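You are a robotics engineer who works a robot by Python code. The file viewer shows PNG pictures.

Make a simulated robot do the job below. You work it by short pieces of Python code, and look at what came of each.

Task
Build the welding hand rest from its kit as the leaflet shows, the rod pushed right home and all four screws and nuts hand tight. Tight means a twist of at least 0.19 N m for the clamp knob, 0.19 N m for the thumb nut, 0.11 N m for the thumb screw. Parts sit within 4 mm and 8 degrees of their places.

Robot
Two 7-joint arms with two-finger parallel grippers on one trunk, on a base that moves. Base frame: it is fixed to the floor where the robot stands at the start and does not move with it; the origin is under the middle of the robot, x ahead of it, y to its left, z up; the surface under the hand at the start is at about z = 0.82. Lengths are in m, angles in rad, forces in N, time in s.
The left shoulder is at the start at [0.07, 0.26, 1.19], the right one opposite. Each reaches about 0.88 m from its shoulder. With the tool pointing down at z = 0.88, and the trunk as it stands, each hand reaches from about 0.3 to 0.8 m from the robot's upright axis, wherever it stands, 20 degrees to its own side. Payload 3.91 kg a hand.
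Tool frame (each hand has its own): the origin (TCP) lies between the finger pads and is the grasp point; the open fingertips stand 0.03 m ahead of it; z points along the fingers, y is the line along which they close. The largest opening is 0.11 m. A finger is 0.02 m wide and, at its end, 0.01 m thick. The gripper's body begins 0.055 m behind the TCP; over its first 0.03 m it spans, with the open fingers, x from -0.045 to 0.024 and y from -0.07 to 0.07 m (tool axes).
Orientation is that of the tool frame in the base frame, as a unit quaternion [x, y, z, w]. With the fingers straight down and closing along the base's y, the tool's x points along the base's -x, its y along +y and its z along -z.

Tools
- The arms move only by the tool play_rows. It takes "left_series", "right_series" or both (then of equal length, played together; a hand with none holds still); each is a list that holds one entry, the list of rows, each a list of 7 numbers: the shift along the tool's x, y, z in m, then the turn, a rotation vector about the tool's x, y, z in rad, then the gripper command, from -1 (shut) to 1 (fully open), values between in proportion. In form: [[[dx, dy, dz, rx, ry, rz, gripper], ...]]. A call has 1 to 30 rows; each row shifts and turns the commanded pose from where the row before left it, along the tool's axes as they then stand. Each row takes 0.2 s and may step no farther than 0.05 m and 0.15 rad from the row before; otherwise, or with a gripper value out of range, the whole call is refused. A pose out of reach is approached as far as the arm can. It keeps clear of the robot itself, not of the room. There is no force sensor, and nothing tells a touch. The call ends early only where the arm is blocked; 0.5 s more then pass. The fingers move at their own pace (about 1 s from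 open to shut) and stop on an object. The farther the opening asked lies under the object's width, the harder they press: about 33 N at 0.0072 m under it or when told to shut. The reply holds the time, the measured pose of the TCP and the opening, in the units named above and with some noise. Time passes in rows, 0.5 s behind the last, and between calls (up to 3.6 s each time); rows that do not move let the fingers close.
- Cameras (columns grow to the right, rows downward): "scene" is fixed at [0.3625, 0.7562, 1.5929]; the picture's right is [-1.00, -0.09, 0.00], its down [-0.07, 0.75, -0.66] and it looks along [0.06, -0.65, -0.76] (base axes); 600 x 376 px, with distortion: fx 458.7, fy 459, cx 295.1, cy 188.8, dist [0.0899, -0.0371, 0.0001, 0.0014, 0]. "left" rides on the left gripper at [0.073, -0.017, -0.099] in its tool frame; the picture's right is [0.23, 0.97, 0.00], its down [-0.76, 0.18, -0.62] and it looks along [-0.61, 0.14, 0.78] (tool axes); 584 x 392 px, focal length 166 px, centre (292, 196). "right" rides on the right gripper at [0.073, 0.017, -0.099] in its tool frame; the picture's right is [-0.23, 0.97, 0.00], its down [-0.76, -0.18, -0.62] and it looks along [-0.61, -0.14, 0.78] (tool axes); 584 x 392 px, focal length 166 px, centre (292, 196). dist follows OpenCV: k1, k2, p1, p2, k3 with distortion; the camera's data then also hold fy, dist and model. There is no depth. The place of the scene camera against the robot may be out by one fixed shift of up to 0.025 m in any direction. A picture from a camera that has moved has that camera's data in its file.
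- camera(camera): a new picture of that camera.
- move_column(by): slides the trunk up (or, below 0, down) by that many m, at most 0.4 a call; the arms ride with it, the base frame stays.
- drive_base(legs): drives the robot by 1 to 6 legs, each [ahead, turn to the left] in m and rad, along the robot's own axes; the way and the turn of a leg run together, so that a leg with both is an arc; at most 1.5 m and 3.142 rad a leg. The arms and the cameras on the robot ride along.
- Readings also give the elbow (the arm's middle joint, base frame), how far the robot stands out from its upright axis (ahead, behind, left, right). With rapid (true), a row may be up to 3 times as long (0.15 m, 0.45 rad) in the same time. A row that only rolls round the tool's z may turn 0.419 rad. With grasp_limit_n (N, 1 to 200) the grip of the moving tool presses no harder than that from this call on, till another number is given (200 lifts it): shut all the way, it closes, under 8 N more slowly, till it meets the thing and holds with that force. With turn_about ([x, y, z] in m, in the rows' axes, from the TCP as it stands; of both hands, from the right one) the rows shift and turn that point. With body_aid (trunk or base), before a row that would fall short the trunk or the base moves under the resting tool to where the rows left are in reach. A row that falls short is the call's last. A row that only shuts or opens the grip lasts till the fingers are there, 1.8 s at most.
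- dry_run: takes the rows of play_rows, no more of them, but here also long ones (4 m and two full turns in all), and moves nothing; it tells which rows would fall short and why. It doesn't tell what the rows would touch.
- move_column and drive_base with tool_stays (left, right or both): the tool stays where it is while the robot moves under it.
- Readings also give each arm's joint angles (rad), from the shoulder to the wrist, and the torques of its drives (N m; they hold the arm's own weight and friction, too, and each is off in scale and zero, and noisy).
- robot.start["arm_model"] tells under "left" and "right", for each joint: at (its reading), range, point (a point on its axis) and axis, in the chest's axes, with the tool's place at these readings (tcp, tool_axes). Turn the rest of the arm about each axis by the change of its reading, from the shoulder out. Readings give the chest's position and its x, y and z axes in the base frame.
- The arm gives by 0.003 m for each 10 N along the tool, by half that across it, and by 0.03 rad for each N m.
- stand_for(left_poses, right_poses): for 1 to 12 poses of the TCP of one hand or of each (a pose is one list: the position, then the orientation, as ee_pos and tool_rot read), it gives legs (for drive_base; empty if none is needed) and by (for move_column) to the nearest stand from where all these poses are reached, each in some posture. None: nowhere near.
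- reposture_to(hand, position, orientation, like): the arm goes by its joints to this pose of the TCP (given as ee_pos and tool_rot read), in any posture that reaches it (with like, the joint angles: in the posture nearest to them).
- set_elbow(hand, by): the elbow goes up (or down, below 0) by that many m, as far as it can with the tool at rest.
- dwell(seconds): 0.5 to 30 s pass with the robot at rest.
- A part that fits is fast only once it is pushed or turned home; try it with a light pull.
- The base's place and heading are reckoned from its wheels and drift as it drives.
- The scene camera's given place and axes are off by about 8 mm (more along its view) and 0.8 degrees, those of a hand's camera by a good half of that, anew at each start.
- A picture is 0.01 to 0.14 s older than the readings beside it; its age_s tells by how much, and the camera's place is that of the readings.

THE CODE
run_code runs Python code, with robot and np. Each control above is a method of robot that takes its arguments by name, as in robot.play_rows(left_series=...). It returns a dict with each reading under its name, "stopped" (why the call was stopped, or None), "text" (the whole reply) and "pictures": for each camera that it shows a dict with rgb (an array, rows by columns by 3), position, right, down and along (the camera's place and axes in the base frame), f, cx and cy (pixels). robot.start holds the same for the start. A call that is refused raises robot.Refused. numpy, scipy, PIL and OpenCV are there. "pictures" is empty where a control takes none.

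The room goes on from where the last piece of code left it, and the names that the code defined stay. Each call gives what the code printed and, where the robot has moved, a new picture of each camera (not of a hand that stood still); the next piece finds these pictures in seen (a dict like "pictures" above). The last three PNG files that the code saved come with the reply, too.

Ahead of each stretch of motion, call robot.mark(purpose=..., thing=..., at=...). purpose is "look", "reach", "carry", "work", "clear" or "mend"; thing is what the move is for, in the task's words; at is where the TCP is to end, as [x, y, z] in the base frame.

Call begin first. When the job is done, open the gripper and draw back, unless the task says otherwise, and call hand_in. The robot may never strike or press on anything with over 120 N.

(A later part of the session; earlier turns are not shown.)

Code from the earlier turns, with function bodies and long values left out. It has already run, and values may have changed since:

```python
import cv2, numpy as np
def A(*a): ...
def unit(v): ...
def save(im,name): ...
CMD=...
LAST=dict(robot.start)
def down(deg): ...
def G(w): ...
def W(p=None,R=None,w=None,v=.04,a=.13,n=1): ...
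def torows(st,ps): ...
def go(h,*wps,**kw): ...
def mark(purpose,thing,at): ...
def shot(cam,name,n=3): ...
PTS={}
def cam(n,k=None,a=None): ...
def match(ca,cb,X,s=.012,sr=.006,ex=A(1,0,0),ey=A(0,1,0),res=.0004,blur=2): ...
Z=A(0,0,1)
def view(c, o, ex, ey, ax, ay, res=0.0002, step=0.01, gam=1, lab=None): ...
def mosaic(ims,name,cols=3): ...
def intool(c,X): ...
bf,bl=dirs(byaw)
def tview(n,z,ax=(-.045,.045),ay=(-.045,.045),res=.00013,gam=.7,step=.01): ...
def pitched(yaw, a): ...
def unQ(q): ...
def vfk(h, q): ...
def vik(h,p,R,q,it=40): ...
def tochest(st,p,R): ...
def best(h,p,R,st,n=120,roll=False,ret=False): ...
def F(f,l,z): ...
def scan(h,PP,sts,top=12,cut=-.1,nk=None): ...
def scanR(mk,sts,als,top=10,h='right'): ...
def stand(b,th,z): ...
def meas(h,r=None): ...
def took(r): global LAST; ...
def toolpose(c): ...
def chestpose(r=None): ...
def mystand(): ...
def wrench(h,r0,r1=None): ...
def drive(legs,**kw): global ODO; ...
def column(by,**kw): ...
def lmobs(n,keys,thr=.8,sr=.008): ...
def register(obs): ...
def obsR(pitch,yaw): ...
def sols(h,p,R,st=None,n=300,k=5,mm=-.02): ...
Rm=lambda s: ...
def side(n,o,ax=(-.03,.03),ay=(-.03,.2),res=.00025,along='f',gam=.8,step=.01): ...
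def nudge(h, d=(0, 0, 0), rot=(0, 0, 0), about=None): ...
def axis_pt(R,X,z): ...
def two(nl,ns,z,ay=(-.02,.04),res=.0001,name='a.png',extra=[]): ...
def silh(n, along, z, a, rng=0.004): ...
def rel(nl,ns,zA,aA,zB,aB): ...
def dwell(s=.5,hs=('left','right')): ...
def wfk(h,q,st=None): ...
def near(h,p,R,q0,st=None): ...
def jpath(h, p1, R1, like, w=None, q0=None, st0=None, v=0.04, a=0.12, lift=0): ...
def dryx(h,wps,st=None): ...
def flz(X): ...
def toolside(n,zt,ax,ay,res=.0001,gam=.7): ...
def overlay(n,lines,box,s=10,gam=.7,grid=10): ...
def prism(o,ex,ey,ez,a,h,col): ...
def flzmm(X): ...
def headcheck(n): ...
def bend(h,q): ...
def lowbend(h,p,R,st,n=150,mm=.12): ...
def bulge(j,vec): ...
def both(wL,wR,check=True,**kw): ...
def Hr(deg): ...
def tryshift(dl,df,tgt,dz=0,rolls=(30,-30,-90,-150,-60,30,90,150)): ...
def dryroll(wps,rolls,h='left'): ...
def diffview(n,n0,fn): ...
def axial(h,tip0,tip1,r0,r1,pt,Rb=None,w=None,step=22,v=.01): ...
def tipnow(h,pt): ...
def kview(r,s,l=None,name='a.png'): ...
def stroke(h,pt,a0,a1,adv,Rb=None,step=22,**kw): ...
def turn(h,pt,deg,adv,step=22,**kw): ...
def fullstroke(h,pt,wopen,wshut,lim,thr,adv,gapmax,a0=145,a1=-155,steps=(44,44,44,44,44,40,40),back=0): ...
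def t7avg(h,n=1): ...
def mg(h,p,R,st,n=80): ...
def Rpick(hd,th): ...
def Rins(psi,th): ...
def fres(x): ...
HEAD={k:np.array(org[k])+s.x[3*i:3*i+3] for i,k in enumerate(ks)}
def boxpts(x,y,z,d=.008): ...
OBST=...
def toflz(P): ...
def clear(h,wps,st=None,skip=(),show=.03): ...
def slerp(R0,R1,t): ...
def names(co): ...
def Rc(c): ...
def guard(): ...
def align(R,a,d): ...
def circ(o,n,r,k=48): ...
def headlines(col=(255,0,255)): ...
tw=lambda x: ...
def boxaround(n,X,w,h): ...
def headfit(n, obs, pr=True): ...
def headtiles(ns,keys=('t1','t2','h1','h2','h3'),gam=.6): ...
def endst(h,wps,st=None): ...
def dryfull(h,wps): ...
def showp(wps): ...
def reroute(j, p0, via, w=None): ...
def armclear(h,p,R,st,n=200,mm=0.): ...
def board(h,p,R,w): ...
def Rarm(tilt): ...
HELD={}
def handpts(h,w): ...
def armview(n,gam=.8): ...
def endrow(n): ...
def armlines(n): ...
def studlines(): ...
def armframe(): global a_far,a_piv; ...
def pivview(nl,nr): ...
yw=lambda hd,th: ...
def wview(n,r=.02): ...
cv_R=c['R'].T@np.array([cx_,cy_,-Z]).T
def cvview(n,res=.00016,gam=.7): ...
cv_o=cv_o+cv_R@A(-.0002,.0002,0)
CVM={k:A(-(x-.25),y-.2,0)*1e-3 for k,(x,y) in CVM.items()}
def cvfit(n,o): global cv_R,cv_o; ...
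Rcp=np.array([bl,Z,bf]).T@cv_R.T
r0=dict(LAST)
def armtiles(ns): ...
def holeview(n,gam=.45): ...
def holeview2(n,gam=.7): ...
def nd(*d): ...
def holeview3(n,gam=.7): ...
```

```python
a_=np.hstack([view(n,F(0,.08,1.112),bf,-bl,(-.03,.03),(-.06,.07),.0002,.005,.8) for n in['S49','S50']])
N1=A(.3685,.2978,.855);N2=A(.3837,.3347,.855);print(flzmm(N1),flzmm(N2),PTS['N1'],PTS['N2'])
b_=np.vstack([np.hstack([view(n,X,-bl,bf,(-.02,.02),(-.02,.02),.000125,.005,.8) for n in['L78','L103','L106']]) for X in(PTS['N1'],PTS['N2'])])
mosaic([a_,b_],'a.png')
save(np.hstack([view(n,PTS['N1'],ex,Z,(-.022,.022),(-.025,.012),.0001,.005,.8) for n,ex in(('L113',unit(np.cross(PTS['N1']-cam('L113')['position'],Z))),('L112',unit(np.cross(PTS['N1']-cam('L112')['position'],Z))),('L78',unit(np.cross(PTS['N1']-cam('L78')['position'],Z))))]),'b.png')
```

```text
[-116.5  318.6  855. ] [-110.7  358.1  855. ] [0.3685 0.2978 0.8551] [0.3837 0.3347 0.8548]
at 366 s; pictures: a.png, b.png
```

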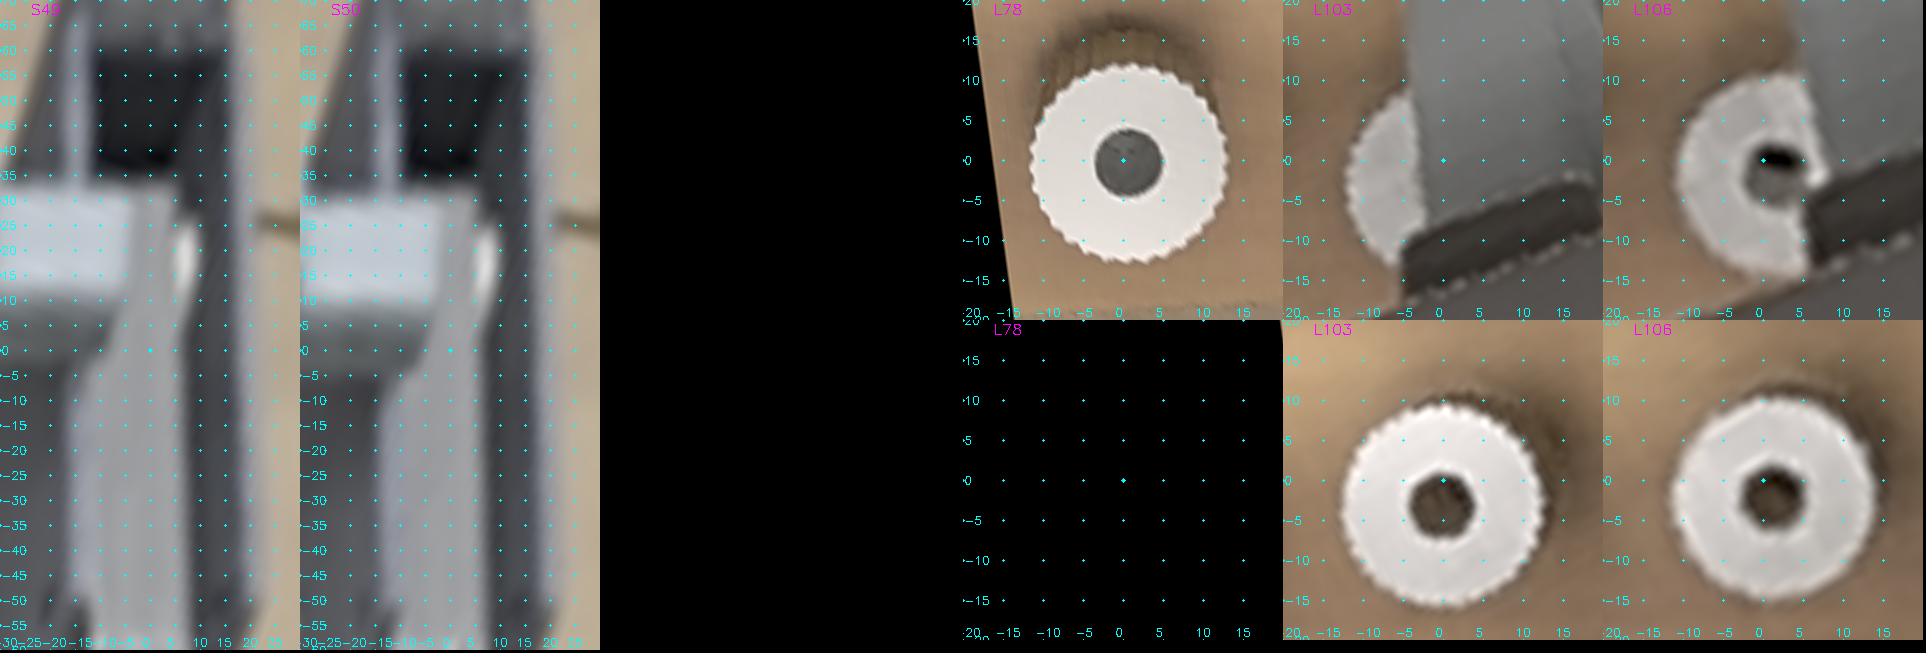

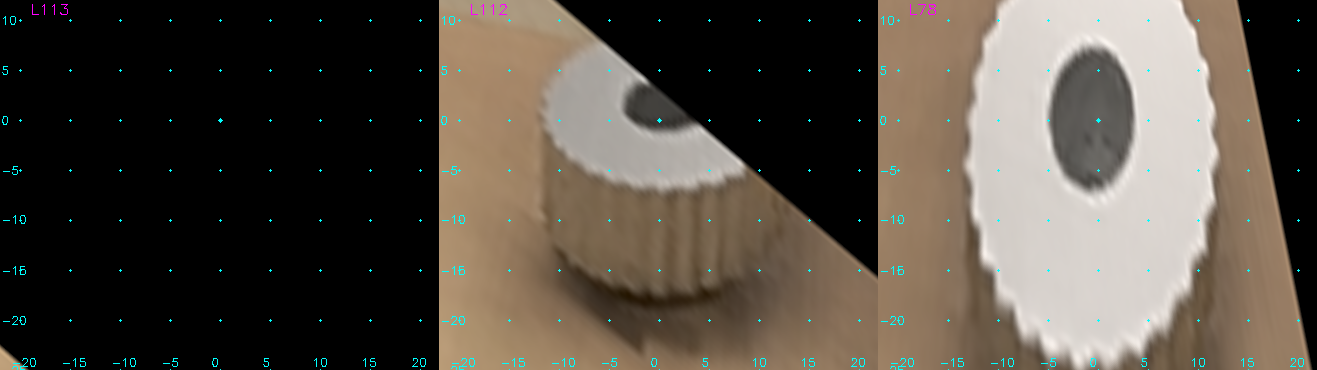

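```python
del HELD['left']
OBST['cover']=((-.0175,-.012),(.017,.135),(1.028,1.113));OBST.pop('washer2');OBST.pop('spacer')
s_=mystand()
for df,z in [(0,1.36),(0,1.43),(-.05,1.36),(-.05,1.42)]:
    st=(s_[0]+df*bf[0],s_[1]+df*bf[1],s_[2],z);print('=====',df,z)
    for nm,p,R in [('n1',N1+Z*.018,down(256)),('n1hov',N1+Z*.045,down(256)),('lvl',F(-.075,.0413,1.088),Hr(0)),('lvl2',F(-.075,.086,1.071),Hr(0))]:
        print(nm);sols('left',p,R,st,k=2,mm=.03)
```

```text
===== 0 1.36
n1
  m 0.10 [ 0.12  0.1   0.28  1.76  0.2  -1.91 -2.06] elbow z 0.99
  m 0.54 [ 1.31  0.92 -2.03  1.71 -0.92 -0.24  0.74] elbow z 1.28
  m 0.10 [ 1.53  0.8  -2.47  1.74 -0.66 -0.16  0.86] elbow z 1.33
n1hov
  m 0.04 [ 0.81  0.96 -1.11  1.71 -1.43 -0.44  0.62] elbow z 1.20
  m 0.50 [ 1.39  0.95 -2.06  1.78 -0.96 -0.23  0.78] elbow z 1.30
  m 0.09 [ 1.61  0.83 -2.47  1.8  -0.71 -0.15  0.88] elbow z 1.35
lvl
  m 0.23 [-0.1   0.1  -0.8   2.21  0.87 -0.34 -0.37] elbow z 0.98
  m 0.23 [ 0.1   0.24 -1.11  2.2   1.22 -0.36 -0.34] elbow z 0.99
  m 0.03 [ 0.24  0.29 -1.31  2.19  1.43 -0.38 -0.33] elbow z 1.00
lvl2
  m 0.23 [-0.2   0.14 -0.59  2.21  0.64 -0.33 -0.23] elbow z 0.99
  m 0.23 [ 0.12  0.4  -1.14  2.2   1.23 -0.36 -0.18] elbow z 1.01
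  m 0.04 [ 0.25  0.45 -1.34  2.19  1.42 -0.38 -0.17] elbow z 1.02
===== 0 1.43
n1
  m 0.32 [ 0.11  0.07  0.29  1.56  0.28 -1.69 -2.15] elbow z 1.06
  m 0.63 [ 1.09  0.86 -1.92  1.5  -0.83 -0.26  0.6 ] elbow z 1.30
  m 0.04 [ 1.38  0.7  -2.52  1.55 -0.49 -0.13  0.85] elbow z 1.35
n1hov
  m 0.23 [ 0.1   0.08  0.28  1.65  0.25 -1.78 -2.11] elbow z 1.06
  m 0.59 [ 1.17  0.89 -1.95  1.59 -0.87 -0.26  0.65] elbow z 1.32
  m 0.04 [ 1.45  0.73 -2.53  1.63 -0.53 -0.14  0.86] elbow z 1.37
lvl
  m 0.21 [-0.14  0.14 -0.78  2.    0.8  -0.16 -0.16] elbow z 1.05
  m 0.22 [ 0.12  0.31 -1.21  1.97  1.24 -0.25 -0.07] elbow z 1.06
  m 0.04 [ 0.25  0.34 -1.41  1.95  1.43 -0.31 -0.04] elbow z 1.08
lvl2
  m 0.21 [-0.23  0.16 -0.58  2.    0.6  -0.12 -0.08] elbow z 1.06
  m 0.22 [ 0.13  0.43 -1.24  1.96  1.24 -0.25  0.07] elbow z 1.08
  m 0.04 [ 0.26  0.46 -1.45  1.94  1.42 -0.3   0.1 ] elbow z 1.09
===== -0.05 1.36
n1
  m 0.14 [ 0.24  0.1   0.29  1.6   0.09 -1.87 -1.97] elbow z 1.00
  m 0.53 [ 1.33  0.83 -2.02  1.53 -0.94 -0.14  0.68] elbow z 1.28
  m 0.03 [ 1.56  0.69 -2.53  1.57 -0.6  -0.01  0.88] elbow z 1.33
n1hov
  m 0.06 [ 0.26  0.11  0.29  1.67  0.06 -1.95 -1.95] elbow z 1.00
  m 0.48 [ 1.42  0.85 -2.08  1.6  -0.95 -0.12  0.73] elbow z 1.30
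  m 0.06 [ 1.62  0.72 -2.5   1.63 -0.67 -0.01  0.88] elbow z 1.35
lvl
  m 0.10 [-0.04  0.03 -0.65  2.1   0.7  -0.38 -0.3 ] elbow z 0.98
  m 0.41 [ 0.14  0.2  -0.96  2.08  1.05 -0.43 -0.24] elbow z 0.99
  m 0.03 [ 0.4   0.32 -1.35  2.06  1.44 -0.5  -0.18] elbow z 1.02
lvl2
  m 0.19 [-0.11  0.06 -0.46  2.1   0.5  -0.36 -0.19] elbow z 0.98
  m 0.43 [ 0.14  0.35 -0.96  2.08  1.02 -0.42 -0.08] elbow z 1.00
  m 0.08 [ 0.39  0.45 -1.35  2.06  1.38 -0.49 -0.03] elbow z 1.04
===== -0.05 1.42
n1
  m 0.33 [ 0.23  0.09  0.29  1.43  0.13 -1.68 -2.01] elbow z 1.06
  m 0.61 [ 1.16  0.77 -1.95  1.35 -0.86 -0.15  0.58] elbow z 1.29
  m 0.05 [ 1.4   0.63 -2.52  1.4  -0.52  0.01  0.84] elbow z 1.34
n1hov
  m 0.24 [ 0.23  0.09  0.28  1.51  0.12 -1.76 -2.  ] elbow z 1.06
  m 0.58 [ 1.24  0.8  -1.99  1.43 -0.89 -0.14  0.63] elbow z 1.32
  m 0.04 [ 1.47  0.66 -2.53  1.48 -0.55 -0.    0.86] elbow z 1.37
lvl
  m 0.16 [-0.08  0.05 -0.63  1.93  0.64 -0.21 -0.16] elbow z 1.04
  m 0.45 [ 0.1   0.22 -0.96  1.91  0.99 -0.29 -0.05] elbow z 1.05
  m 0.04 [ 0.4   0.34 -1.46  1.86  1.43 -0.44  0.06] elbow z 1.08
lvl2
  m 0.21 [-0.15  0.06 -0.44  1.93  0.45 -0.18 -0.09] elbow z 1.04
  m 0.47 [ 0.1   0.35 -0.97  1.9   0.98 -0.28  0.08] elbow z 1.06
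  m 0.03 [ 0.43  0.46 -1.52  1.85  1.43 -0.43  0.2 ] elbow z 1.10
at 366 s; pictures: none, as the robot has not moved
```

```python
mark('clear','cover plate',F(-.095,.085,1.07))
p1,R1=nudge('left',(-3,0,0));go('left',W(p1,R1,w=.1),W(w=.1,n=1),W(F(-.095,.085,1.07),Hr(90),w=.1,v=.03),quiet=True,grasp_limit_n=200)
shot('left','L126');shot('right','R90')
column(.062,tool_stays='both');shot('left','L127');shot('right','R91')
print(LAST['left_joint angles'],LAST['right_joint angles'])
save(np.hstack([side(n,F(-.017,.075,1.07),(-.07,.075),(-.05,.05),.00022,gam=.6) for n in['L126','L127']]),'a.png')
```

```text
None (np.float64(-0.14157147417999583), np.float64(0.004690545840895875), np.float64(-13.564463015448428), np.float64(1.4249))
[-0.11, 0.34, -0.944, 2.035, 0.991, -0.154, -1.616] [0.915, 0.569, -1.808, 1.48, 0.262, 0.653, -2.203]
at 370 s; pictures: scene, left, a.png
```

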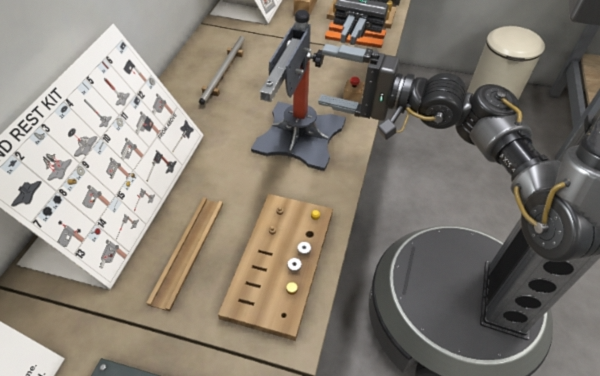

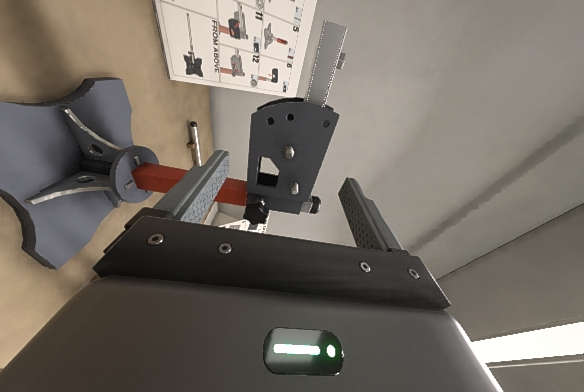

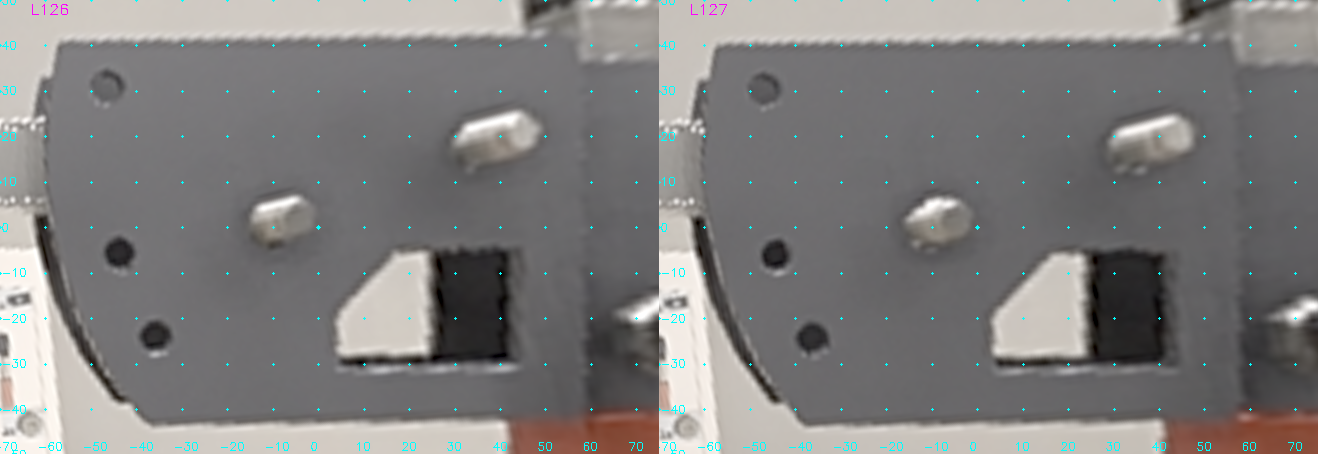

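```python
N1w=N1-bf*.002;Rn=down(256);pn=N1w+Z*.019;hv=pn+Z*.026
e0=dict(CMD['left'])
j0,q1=jpath('left',hv,Rn,[.1,.08,.28,1.65,.25,-1.78,-2.11],w=.04,st0=e0,v=.2,a=.11);print(np.round(q1,2));showp(j0[::2])
j=reroute(j0,e0['p'],[(.3,F(-.1,.17,1.04)),(.65,F(-.1,.27,.96))])
j=[dict(k,w=.1-.06*min(1,(i+1)/len(j)*1.6)) for i,k in enumerate(j)]
clear('left',j);dryfull('left',j+[W(pn,Rn)])
nt=A(0,0,.036)
def backpath(st,q0,tgt,roll):
    Rf=Hr(roll);pf=tgt-Rf@nt
    j20,q2=jpath('left',pf,Rf,[0,.2,-.95,2.,1.,-.2,-.12-np.radians(roll)],q0=q0,st0=st,v=.2,a=.145)
    return reroute(j20,st['p'],[(.3,F(-.11,.27,.965)),(.6,F(-.11,.17,1.04)),(.85,F(-.1,toflz(tgt)[1]+.025,tgt[2]-.005))])
e1=dict(p=pn+Z*.025,R=Rn,g=-1.)
j2=backpath(e1,q1,F(*HEAD['t1'])-bf*.018,-150);clear('left',j2,st=e1)
t=robot.dry_run(left_series=[torows(CMD['left'],[(k['p'],k['R'],0.) for k in (j[1::2]+[j[-1]]+j2[1::2]+[j2[-1]])][:30])])['text'];print(len(j[1::2])+2+len(j2[1::2]),t)
```

```text
[ 0.1   0.09  0.28  1.67  0.25 -1.79 -2.11]
[ -74  101 1054] [ -40  137 1027] [ -21  177 1001] [-15 218 975] [-23 254 952] [-42 284 931] [-70 305 915] [-101  316  904]
16 rows; {}
  dry 17 every row is in reach
43 rows; {'finger-stud1': (22, 42), 'finger-knob': (25, 42)}
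26 every row is in reach
at 370 s; pictures: scene
```

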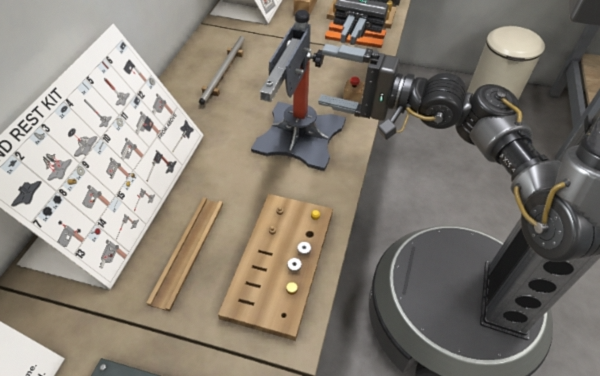

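```python
mark('reach','thumb nut',pn)
go('left',*j)
shot('left','L128')
mosaic([view('L128',X,-bl,bf,(-.022,.022),(-.022,.022),.0001,.005,.8) for X in(N1w,N2-bf*.002,PTS['TS']-bf*.002)],'a.png');print(flzmm(cam('L128')['position']))
```

```text
left t=374.0 p [0.368  0.2974 0.9012] dp mm [ 1.4 -0.9  1.2] dR deg [ 0.27  0.21 -0.05] gap 0.0395 q [ 0.1   0.15  0.13  1.65  0.57 -1.82 -2.28] tq [11.45, 4.6, -0.05, 5.02, 0.44, -0.16, -0.13] ch 1.4246
[-129.9  392.4  998.2]
at 374 s; pictures: scene, left, a.png
```

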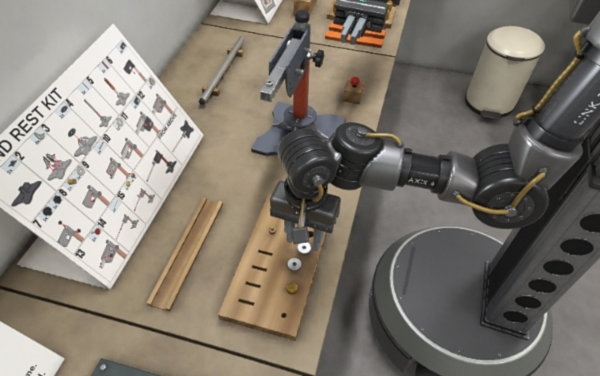

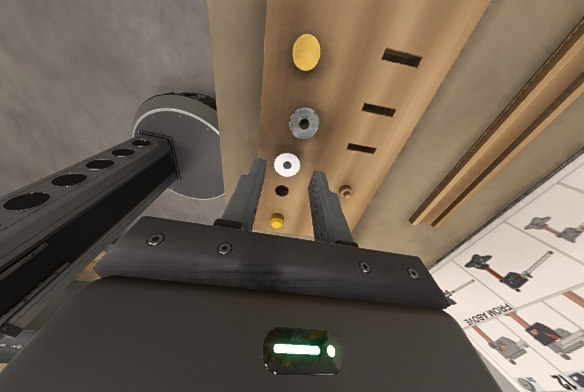

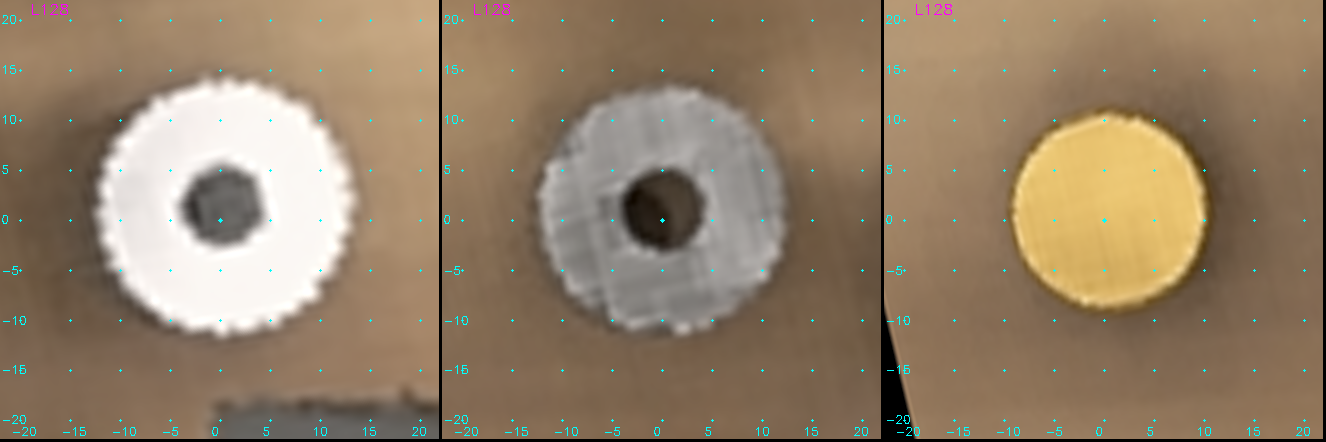

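```python
go('left',W(pn+Z*.006,Rn,w=.036,v=.02),W(pn,Rn,w=.036,v=.008))
shot('left','L129');c=cam('L129')
mosaic([view('L129',X,-bl,bf,(-.022,.022),(-.022,.022),.0001,.005,.8) for X in(N1w,N2-bf*.002,PTS['TS']-bf*.002)],'a.png');print(np.round(intool(c,N1w)*1e3,1))
```

```text
left t=374.7 p [0.3673 0.2961 0.8745] dp mm [ 0.7 -2.2  0.5] dR deg [ 0.27  0.21 -0.05] gap 0.0353 q [ 0.11  0.11  0.18  1.57  0.55 -1.73 -2.32] tq [10.79, 4.59, -0.4, 5.08, 0.42, -0.12, -0.05] ch 1.4246
[ 1.3 -1.6 20.1]
at 375 s; pictures: scene, left, a.png
```

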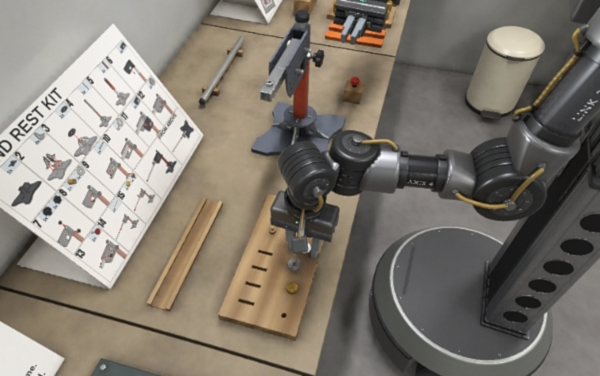

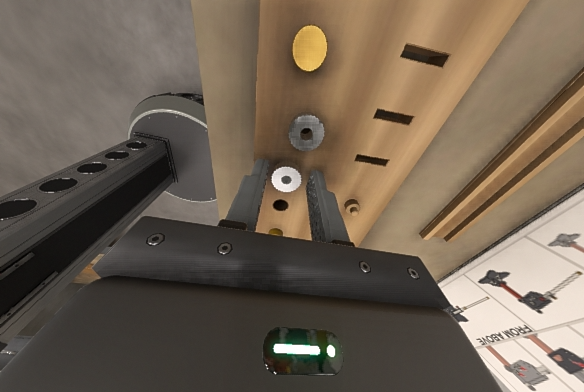

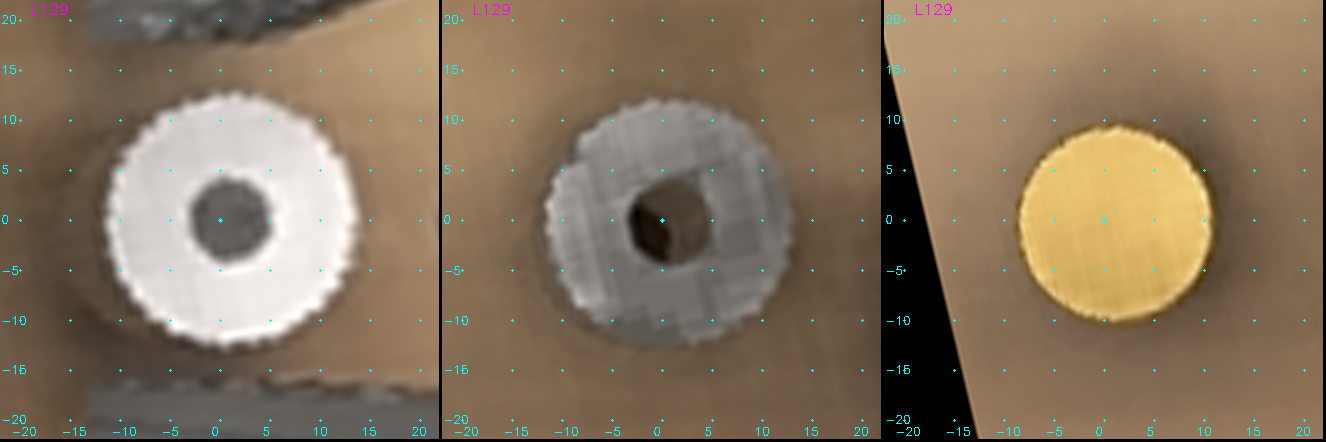

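```python
go('left',W(CMD['left']['p']-Rn[:,1]*.0012,Rn,w=.031),W(w=.01,n=1),grasp_limit_n=14)
shot('left','L130')
g_=[W(CMD['left']['p']+Z*.012,Rn,v=.012),W(CMD['left']['p']+Z*.026,Rn)];e1=endst('left',g_)
nt=A(0,0,.037);HELD['left']=(.025,np.vstack([circ(A(0,0,z),Z,r,12) for z,r in((.02,.0125),(.03,.0125),(.037,.008))]))
j2=backpath(e1,None,F(*HEAD['t1'])-bf*.018,-150);clear('left',g_+j2)
if LAST['left_finger_gap']>.022 and dryfull('left',g_+j2):
    mark('carry','thumb nut',F(*HEAD['t1'])-bf*.034)
    go('left',*(g_+j2));shot('left','L131');shot('right','R92');c=cam('L131');print(flzmm(tw(nt)))
    save(np.vstack([np.hstack([tview('L130',.02,(-.025,.025),(-.02,.02),.0001,step=.005),tview('L131',.02,(-.025,.025),(-.02,.02),.0001,step=.005)]),headtiles(['L131']),side('R92',F(-.032,.0413,1.0882),(-.06,.04),(-.02,.02),.0001,'l',step=.005)]),'a.png')
```

```text
left t=376.0 p [0.3674 0.2976 0.8737] dp mm [ 2.  -1.  -0.3] dR deg [ 0.27  0.21 -0.05] gap 0.024 q [ 0.11  0.11  0.18  1.57  0.55 -1.72 -2.32] tq [11.23, 3.89, -0.02, 5.51, 0.44, -0.12, -0.18] ch 1.4246
48 rows; {'finger-tray': (18, 0), 'held-table': (29, 0), 'held-tray': (11, 0), 'held-stud1': (16, 47), 'finger-knob': (16, 47), 'finger-stud1': (24, 47), 'held-knob': (25, 47)}
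  dry 30 left hand would fall short: row 18, 19, 20, 21, 22, 23, 24, 25, 26, 27, 28, 29, 30 (row 18: joint 3, 7 at its end (1 is at the shoulder); short by 0.023 m and 0.262 rad; another posture of the arm reaches the last pose; with body_aid the robot looks for a place from which the rows are in reach)
at 376 s; pictures: scene, left
```

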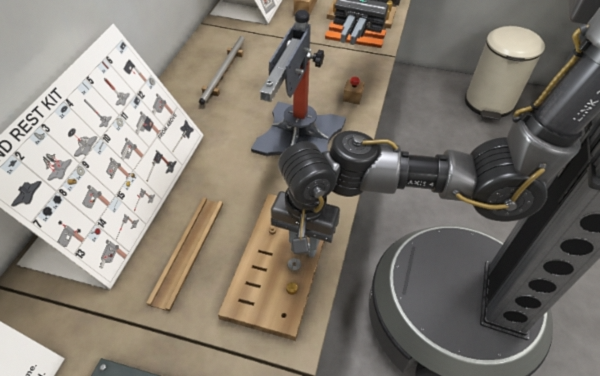

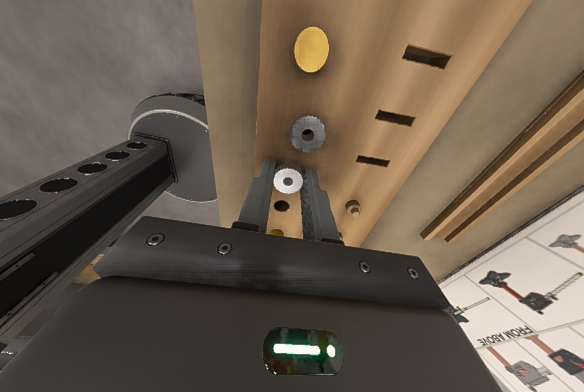

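```python
def levelpath(st,pf,roll,q0=None,vias=None,a=.12):
    j20,q2=jpath('left',pf,Hr(roll),[0,.3,-.95,2.,1.,-.2,-.12-np.radians(roll)],q0=q0,st0=st,v=.2,a=a)
    return reroute(j20,st['p'],vias or [(.35,F(-.095,.28,.955)),(.7,F(-.095,.19,1.03))])
def rollrows(p0,p1,r0,r1,step=22):
    n=int(np.ceil(abs(r1-r0)/step));return [W(p0+(p1-p0)*(i+1)/n,Hr(r0+(r1-r0)*(i+1)/n),v=.05,a=.41) for i in range(n)]
tg=F(*HEAD['t1'])-bf*(.018+.037)
for r_ in [90,60,30]:
    pf=F(-.095,.10,1.08);j2=levelpath(e1,pf,r_);j3=rollrows(pf,tg,r_,-150)
    print(r_,len(g_+j2+j3));clear('left',g_+j2+j3);dryfull('left',g_+j2+j3[1::2]+[j3[-1]])
```

```text
90 28
28 rows; {'finger-tray': (18, 0), 'held-table': (29, 0), 'held-tray': (11, 0), 'held-stud2': (21, 21), 'finger-stud2': (26, 23), 'finger-stud1': (24, 27), 'held-stud1': (16, 27), 'finger-knob': (16, 27), 'held-knob': (25, 27)}
  dry 28 every row is in reach
60 28
28 rows; {'finger-tray': (18, 0), 'held-table': (29, 0), 'held-tray': (11, 0), 'held-stud2': (22, 21), 'finger-stud2': (27, 23), 'finger-stud1': (24, 27), 'held-stud1': (16, 27), 'finger-knob': (16, 27), 'held-knob': (25, 27)}
  dry 29 every row is in reach
30 30
30 rows; {'finger-tray': (18, 0), 'held-table': (29, 0), 'held-tray': (11, 0), 'held-stud2': (21, 24), 'finger-stud2': (27, 25), 'finger-stud1': (24, 29), 'held-stud1': (16, 29), 'finger-knob': (16, 29), 'held-knob': (25, 29)}
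  dry 30 every row is in reach
at 376 s; pictures: scene
```

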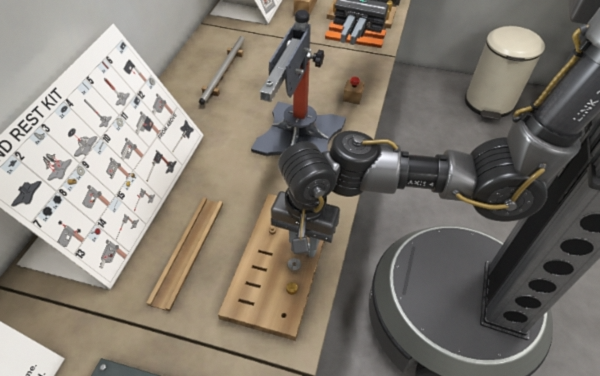

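```python
pf=F(-.095,.10,1.08);j2=levelpath(e1,pf,60);j3=rollrows(pf,tg,60,-150)
mark('carry','thumb nut',F(*HEAD['t1'])-bf*.034)
try: go('left',*(g_+j2+j3))
except robot.Refused as e:
    print('refused',str(e)[:200]);go('left',*(g_+j2+j3),rapid=True)
shot('left','L131');shot('right','R92');c=cam('L131');print(flzmm(tw(nt)))
save(np.vstack([np.hstack([tview('L130',.02,(-.025,.025),(-.02,.02),.0001,step=.005),tview('L131',.02,(-.025,.025),(-.02,.02),.0001,step=.005)]),headtiles(['L131']),side('R92',F(-.032,.0413,1.0882),(-.06,.04),(-.02,.02),.0001,'l',step=.005)]),'a.png')
```

```text
refused row 19 steps farther than a row can; nothing moved
left t=382.1 p [0.3322 0.0194 1.0893] dp mm [ 0.9 -1.9  1.1] dR deg [0.19 0.27 0.1 ] gap 0.024 q [-0.2   0.1  -0.73  2.04  0.74 -0.16  2.4 ] tq [4.9, -1.97, -0.62, 6.4, 0.09, 0.88, -0.16] ch 1.425
[ -47.3   39.3 1089.2]
at 382 s; pictures: scene, left, a.png
```

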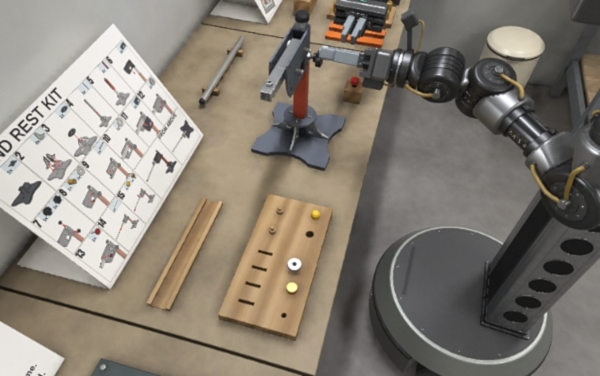

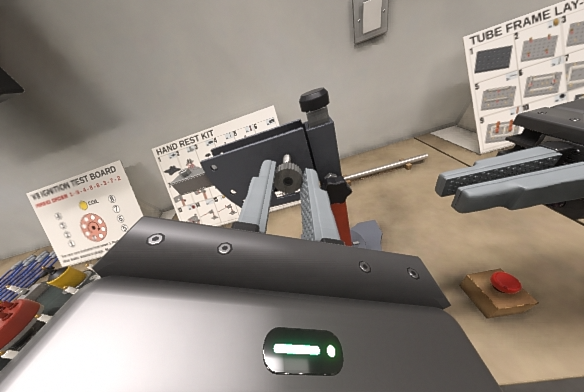

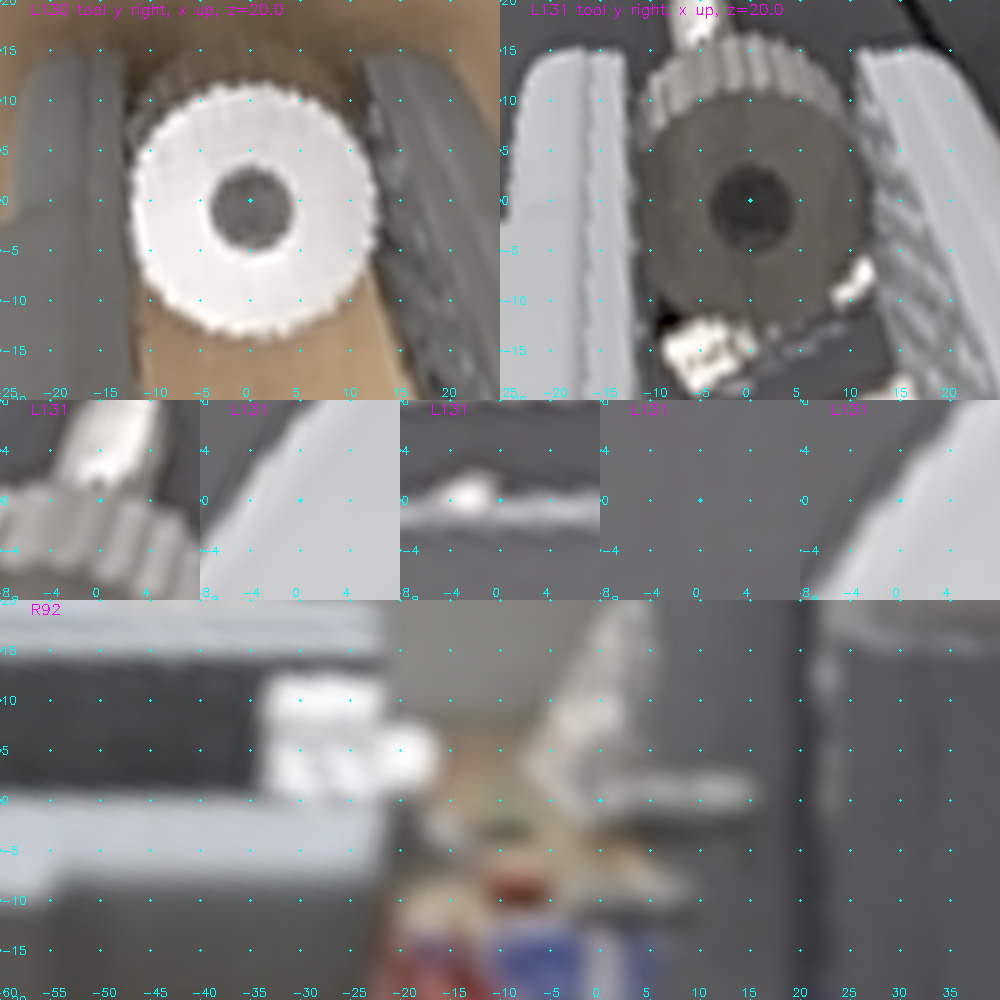

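```python
nt=A(-.0004,.0001,.0357)
def axview(n,X,d,ax=(-.02,.035),ay=(-.016,.016),rs=(.004,),res=.00006,gam=.8,ref=None):
    # the plane holds the axis d through X and faces the camera; ey is printed in (f,l,z)
    c=cam(n);r=unit(X-c['position']);ey=unit(np.cross(d,r));ref=(Z if abs(ey[2])>.6 else bl) if ref is None else ref;ey=ey if ey@ref>0 else -ey
    im=view(c,X,d,ey,ax,ay,res,.002 if res<.00007 else .005,gam,n+' up=%s'%np.round(np.array([bf,bl,Z])@ey,2))
    for r_,col in zip(rs,((255,0,255),(0,255,0),(255,255,0))):
        for y in(-r_,r_):cv2.line(im,(0,int(round((ay[1]-y)/res))),(im.shape[1],int(round((ay[1]-y)/res))),col,1)
    return im
def nutview(nl,nr):
    c=cam(nl);X=c['p']+c['R']@nt;print(nl,flzmm(X),np.round(np.array([bf,bl,Z])@c['R'][:,2],4))
    return [axview(nl,X,bf,(-.012,.04),rs=(.0037,.012)),axview(nr,X,bf,(-.02,.032),rs=(.0037,.0075,.012))]
mosaic(nutview('L131','R92'),'a.png')
```

```text
L131 [ -48.6   39.5 1088.8] [ 1.      0.0019 -0.0062]
at 382 s; pictures: a.png
```

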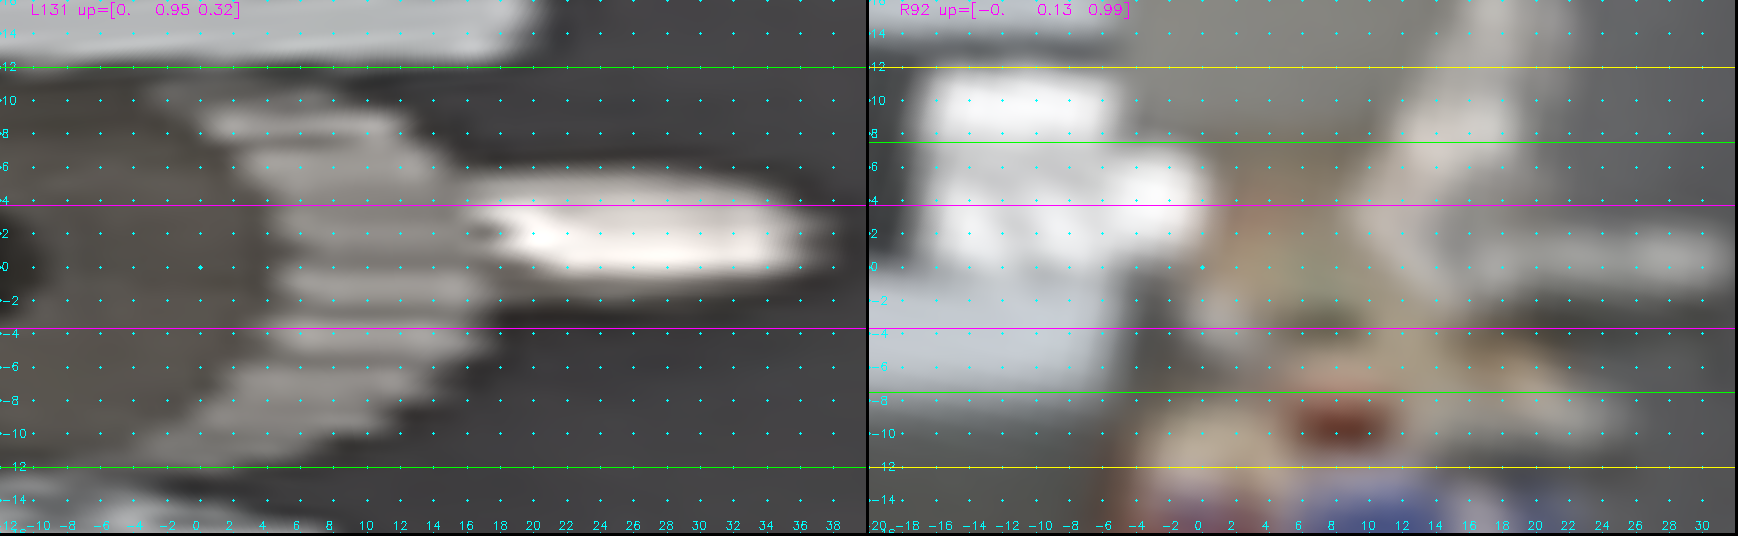

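```python
def track(ref,n,pts,s=.012,thr=.85):
    out=[]
    for X in pts:
        Y,sc=match(cam(ref),cam(n),X,s,.005,-bl,Z,res=.00025,blur=2)
        d=np.round(np.array([bl,Z])@(Y-X)*1e3,2);print(' ',d,round(sc,2),end=';')
        if sc>thr:out.append(d)
    m=np.median(out,axis=0);print(' ->',m);return m
CVP=[F(-.017,.018,1.112),F(-.017,.131,1.1115),F(-.017,.121,1.101),F(-.017,.1185,1.065),F(-.013,.012,1.128)]
go('left',nd(6,2.4,-.8),W(nudge('left',(13,2.4,-.8))[0],CMD['left']['R'],v=.005));r0=dict(LAST)
shot('left','L132');shot('right','R93')
m=track('L131','L132',CVP);c=cam('L132');print('stud-nut (l,z):',np.round(A(39.5+2.4,1088.8-.8)+m-flzmm(tw(nt))[1:],2))
mosaic(nutview('L132','R93'),'a.png')
```

```text
left t=383.6 p [0.3465 0.0188 1.0865] dp mm [ 2.  -1.6 -0.9] dR deg [0.3  0.36 0.04] gap 0.024 q [-0.17  0.1  -0.72  2.02  0.73 -0.17  2.42] tq [5.8, -3.06, -0.56, 7.12, 0.0, 0.83, -0.25] ch 1.425
  [ 0.24 -0.07] 0.99;  [-1.53  0.53] 0.86;  [-0.86  0.3 ] 0.99;  [-0.8   0.24] 0.93;  [ 0.09 -0.14] 0.99; -> [-0.8   0.24]
stud-nut (l,z): [-1.1   1.94]
L132 [ -35.3   42.2 1086.3] [ 1.      0.0019 -0.0071]
at 384 s; pictures: scene, left, a.png
```

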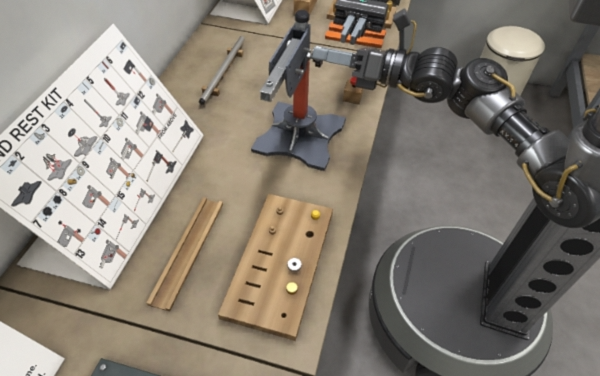

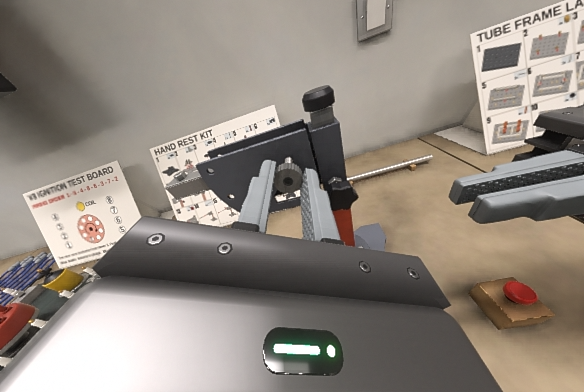

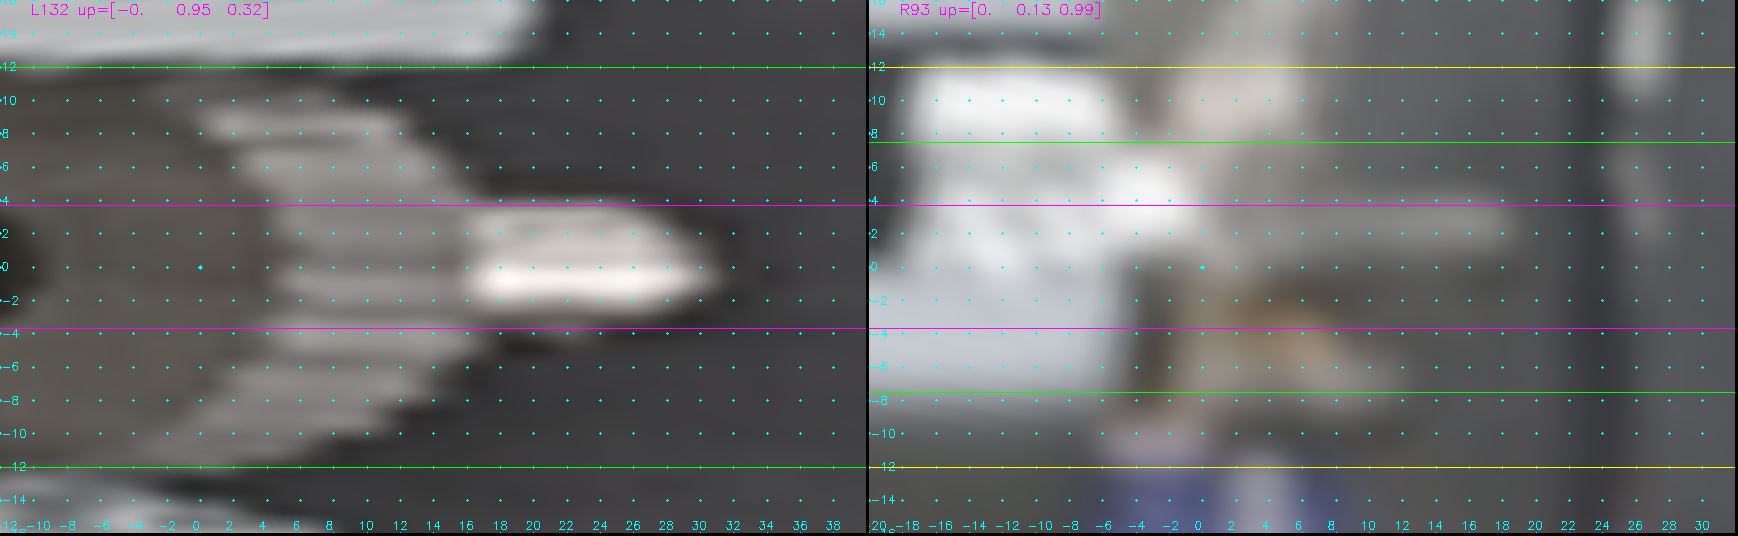

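```python
go('left',nd(1,-.35,1.4));r0=dict(LAST)
shot('left','L133');shot('right','R94')
mosaic(nutview('L133','R94'),'a.png')
```

```text
left t=384.1 p [0.3467 0.0192 1.0887] dp mm [ 1.3 -0.7 -0.1] dR deg [0.36 0.41 0.15] gap 0.024 q [-0.17  0.1  -0.72  2.02  0.73 -0.18  2.41] tq [5.62, -2.7, -0.96, 6.79, 0.08, 0.83, -0.24] ch 1.425
L133 [ -34.7   42.2 1088.6] [ 1.      0.0023 -0.0076]
at 384 s; pictures: scene, a.png
```

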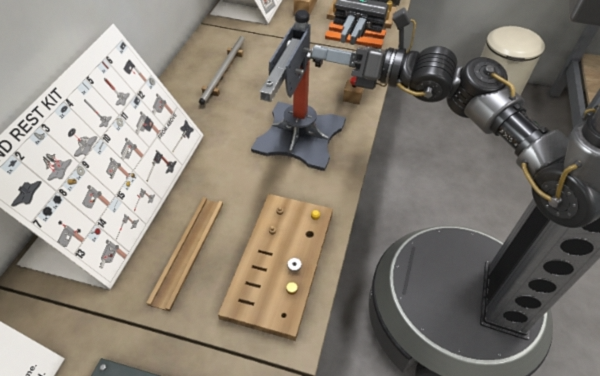

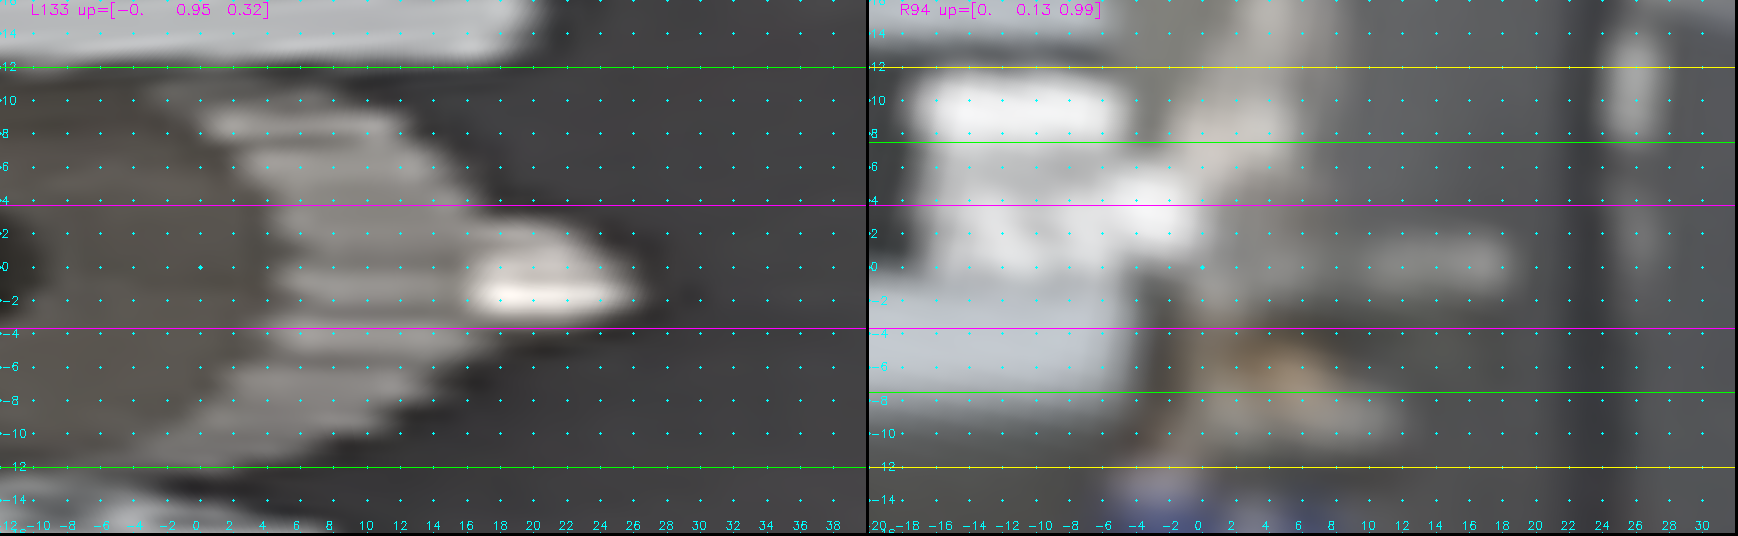

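```python
go('left',nd(1,-.7,-.4),nd(2.5,-.7,-.4),nd(6,-.7,-.4));wrench('left',r0)
shot('left','L134');shot('right','R95')
mosaic(nutview('L134','R95'),'a.png')
```

```text
left t=385.5 p [0.3519 0.0168 1.0894] dp mm [ 0.8 -0.9  1. ] dR deg [0.36 0.41 0.15] gap 0.024 q [-0.15  0.1  -0.71  2.01  0.73 -0.19  2.42] tq [5.91, -2.02, -0.72, 6.04, -0.02, 1.0, -0.11] ch 1.425
applied F(f,l,z) [ 1.5  0.4 -1.5] M [-0.12 -0.39 -0.12]
L134 [ -28.9   41.6 1089. ] [ 1.      0.002  -0.0077]
at 385 s; pictures: scene, left, a.png
```

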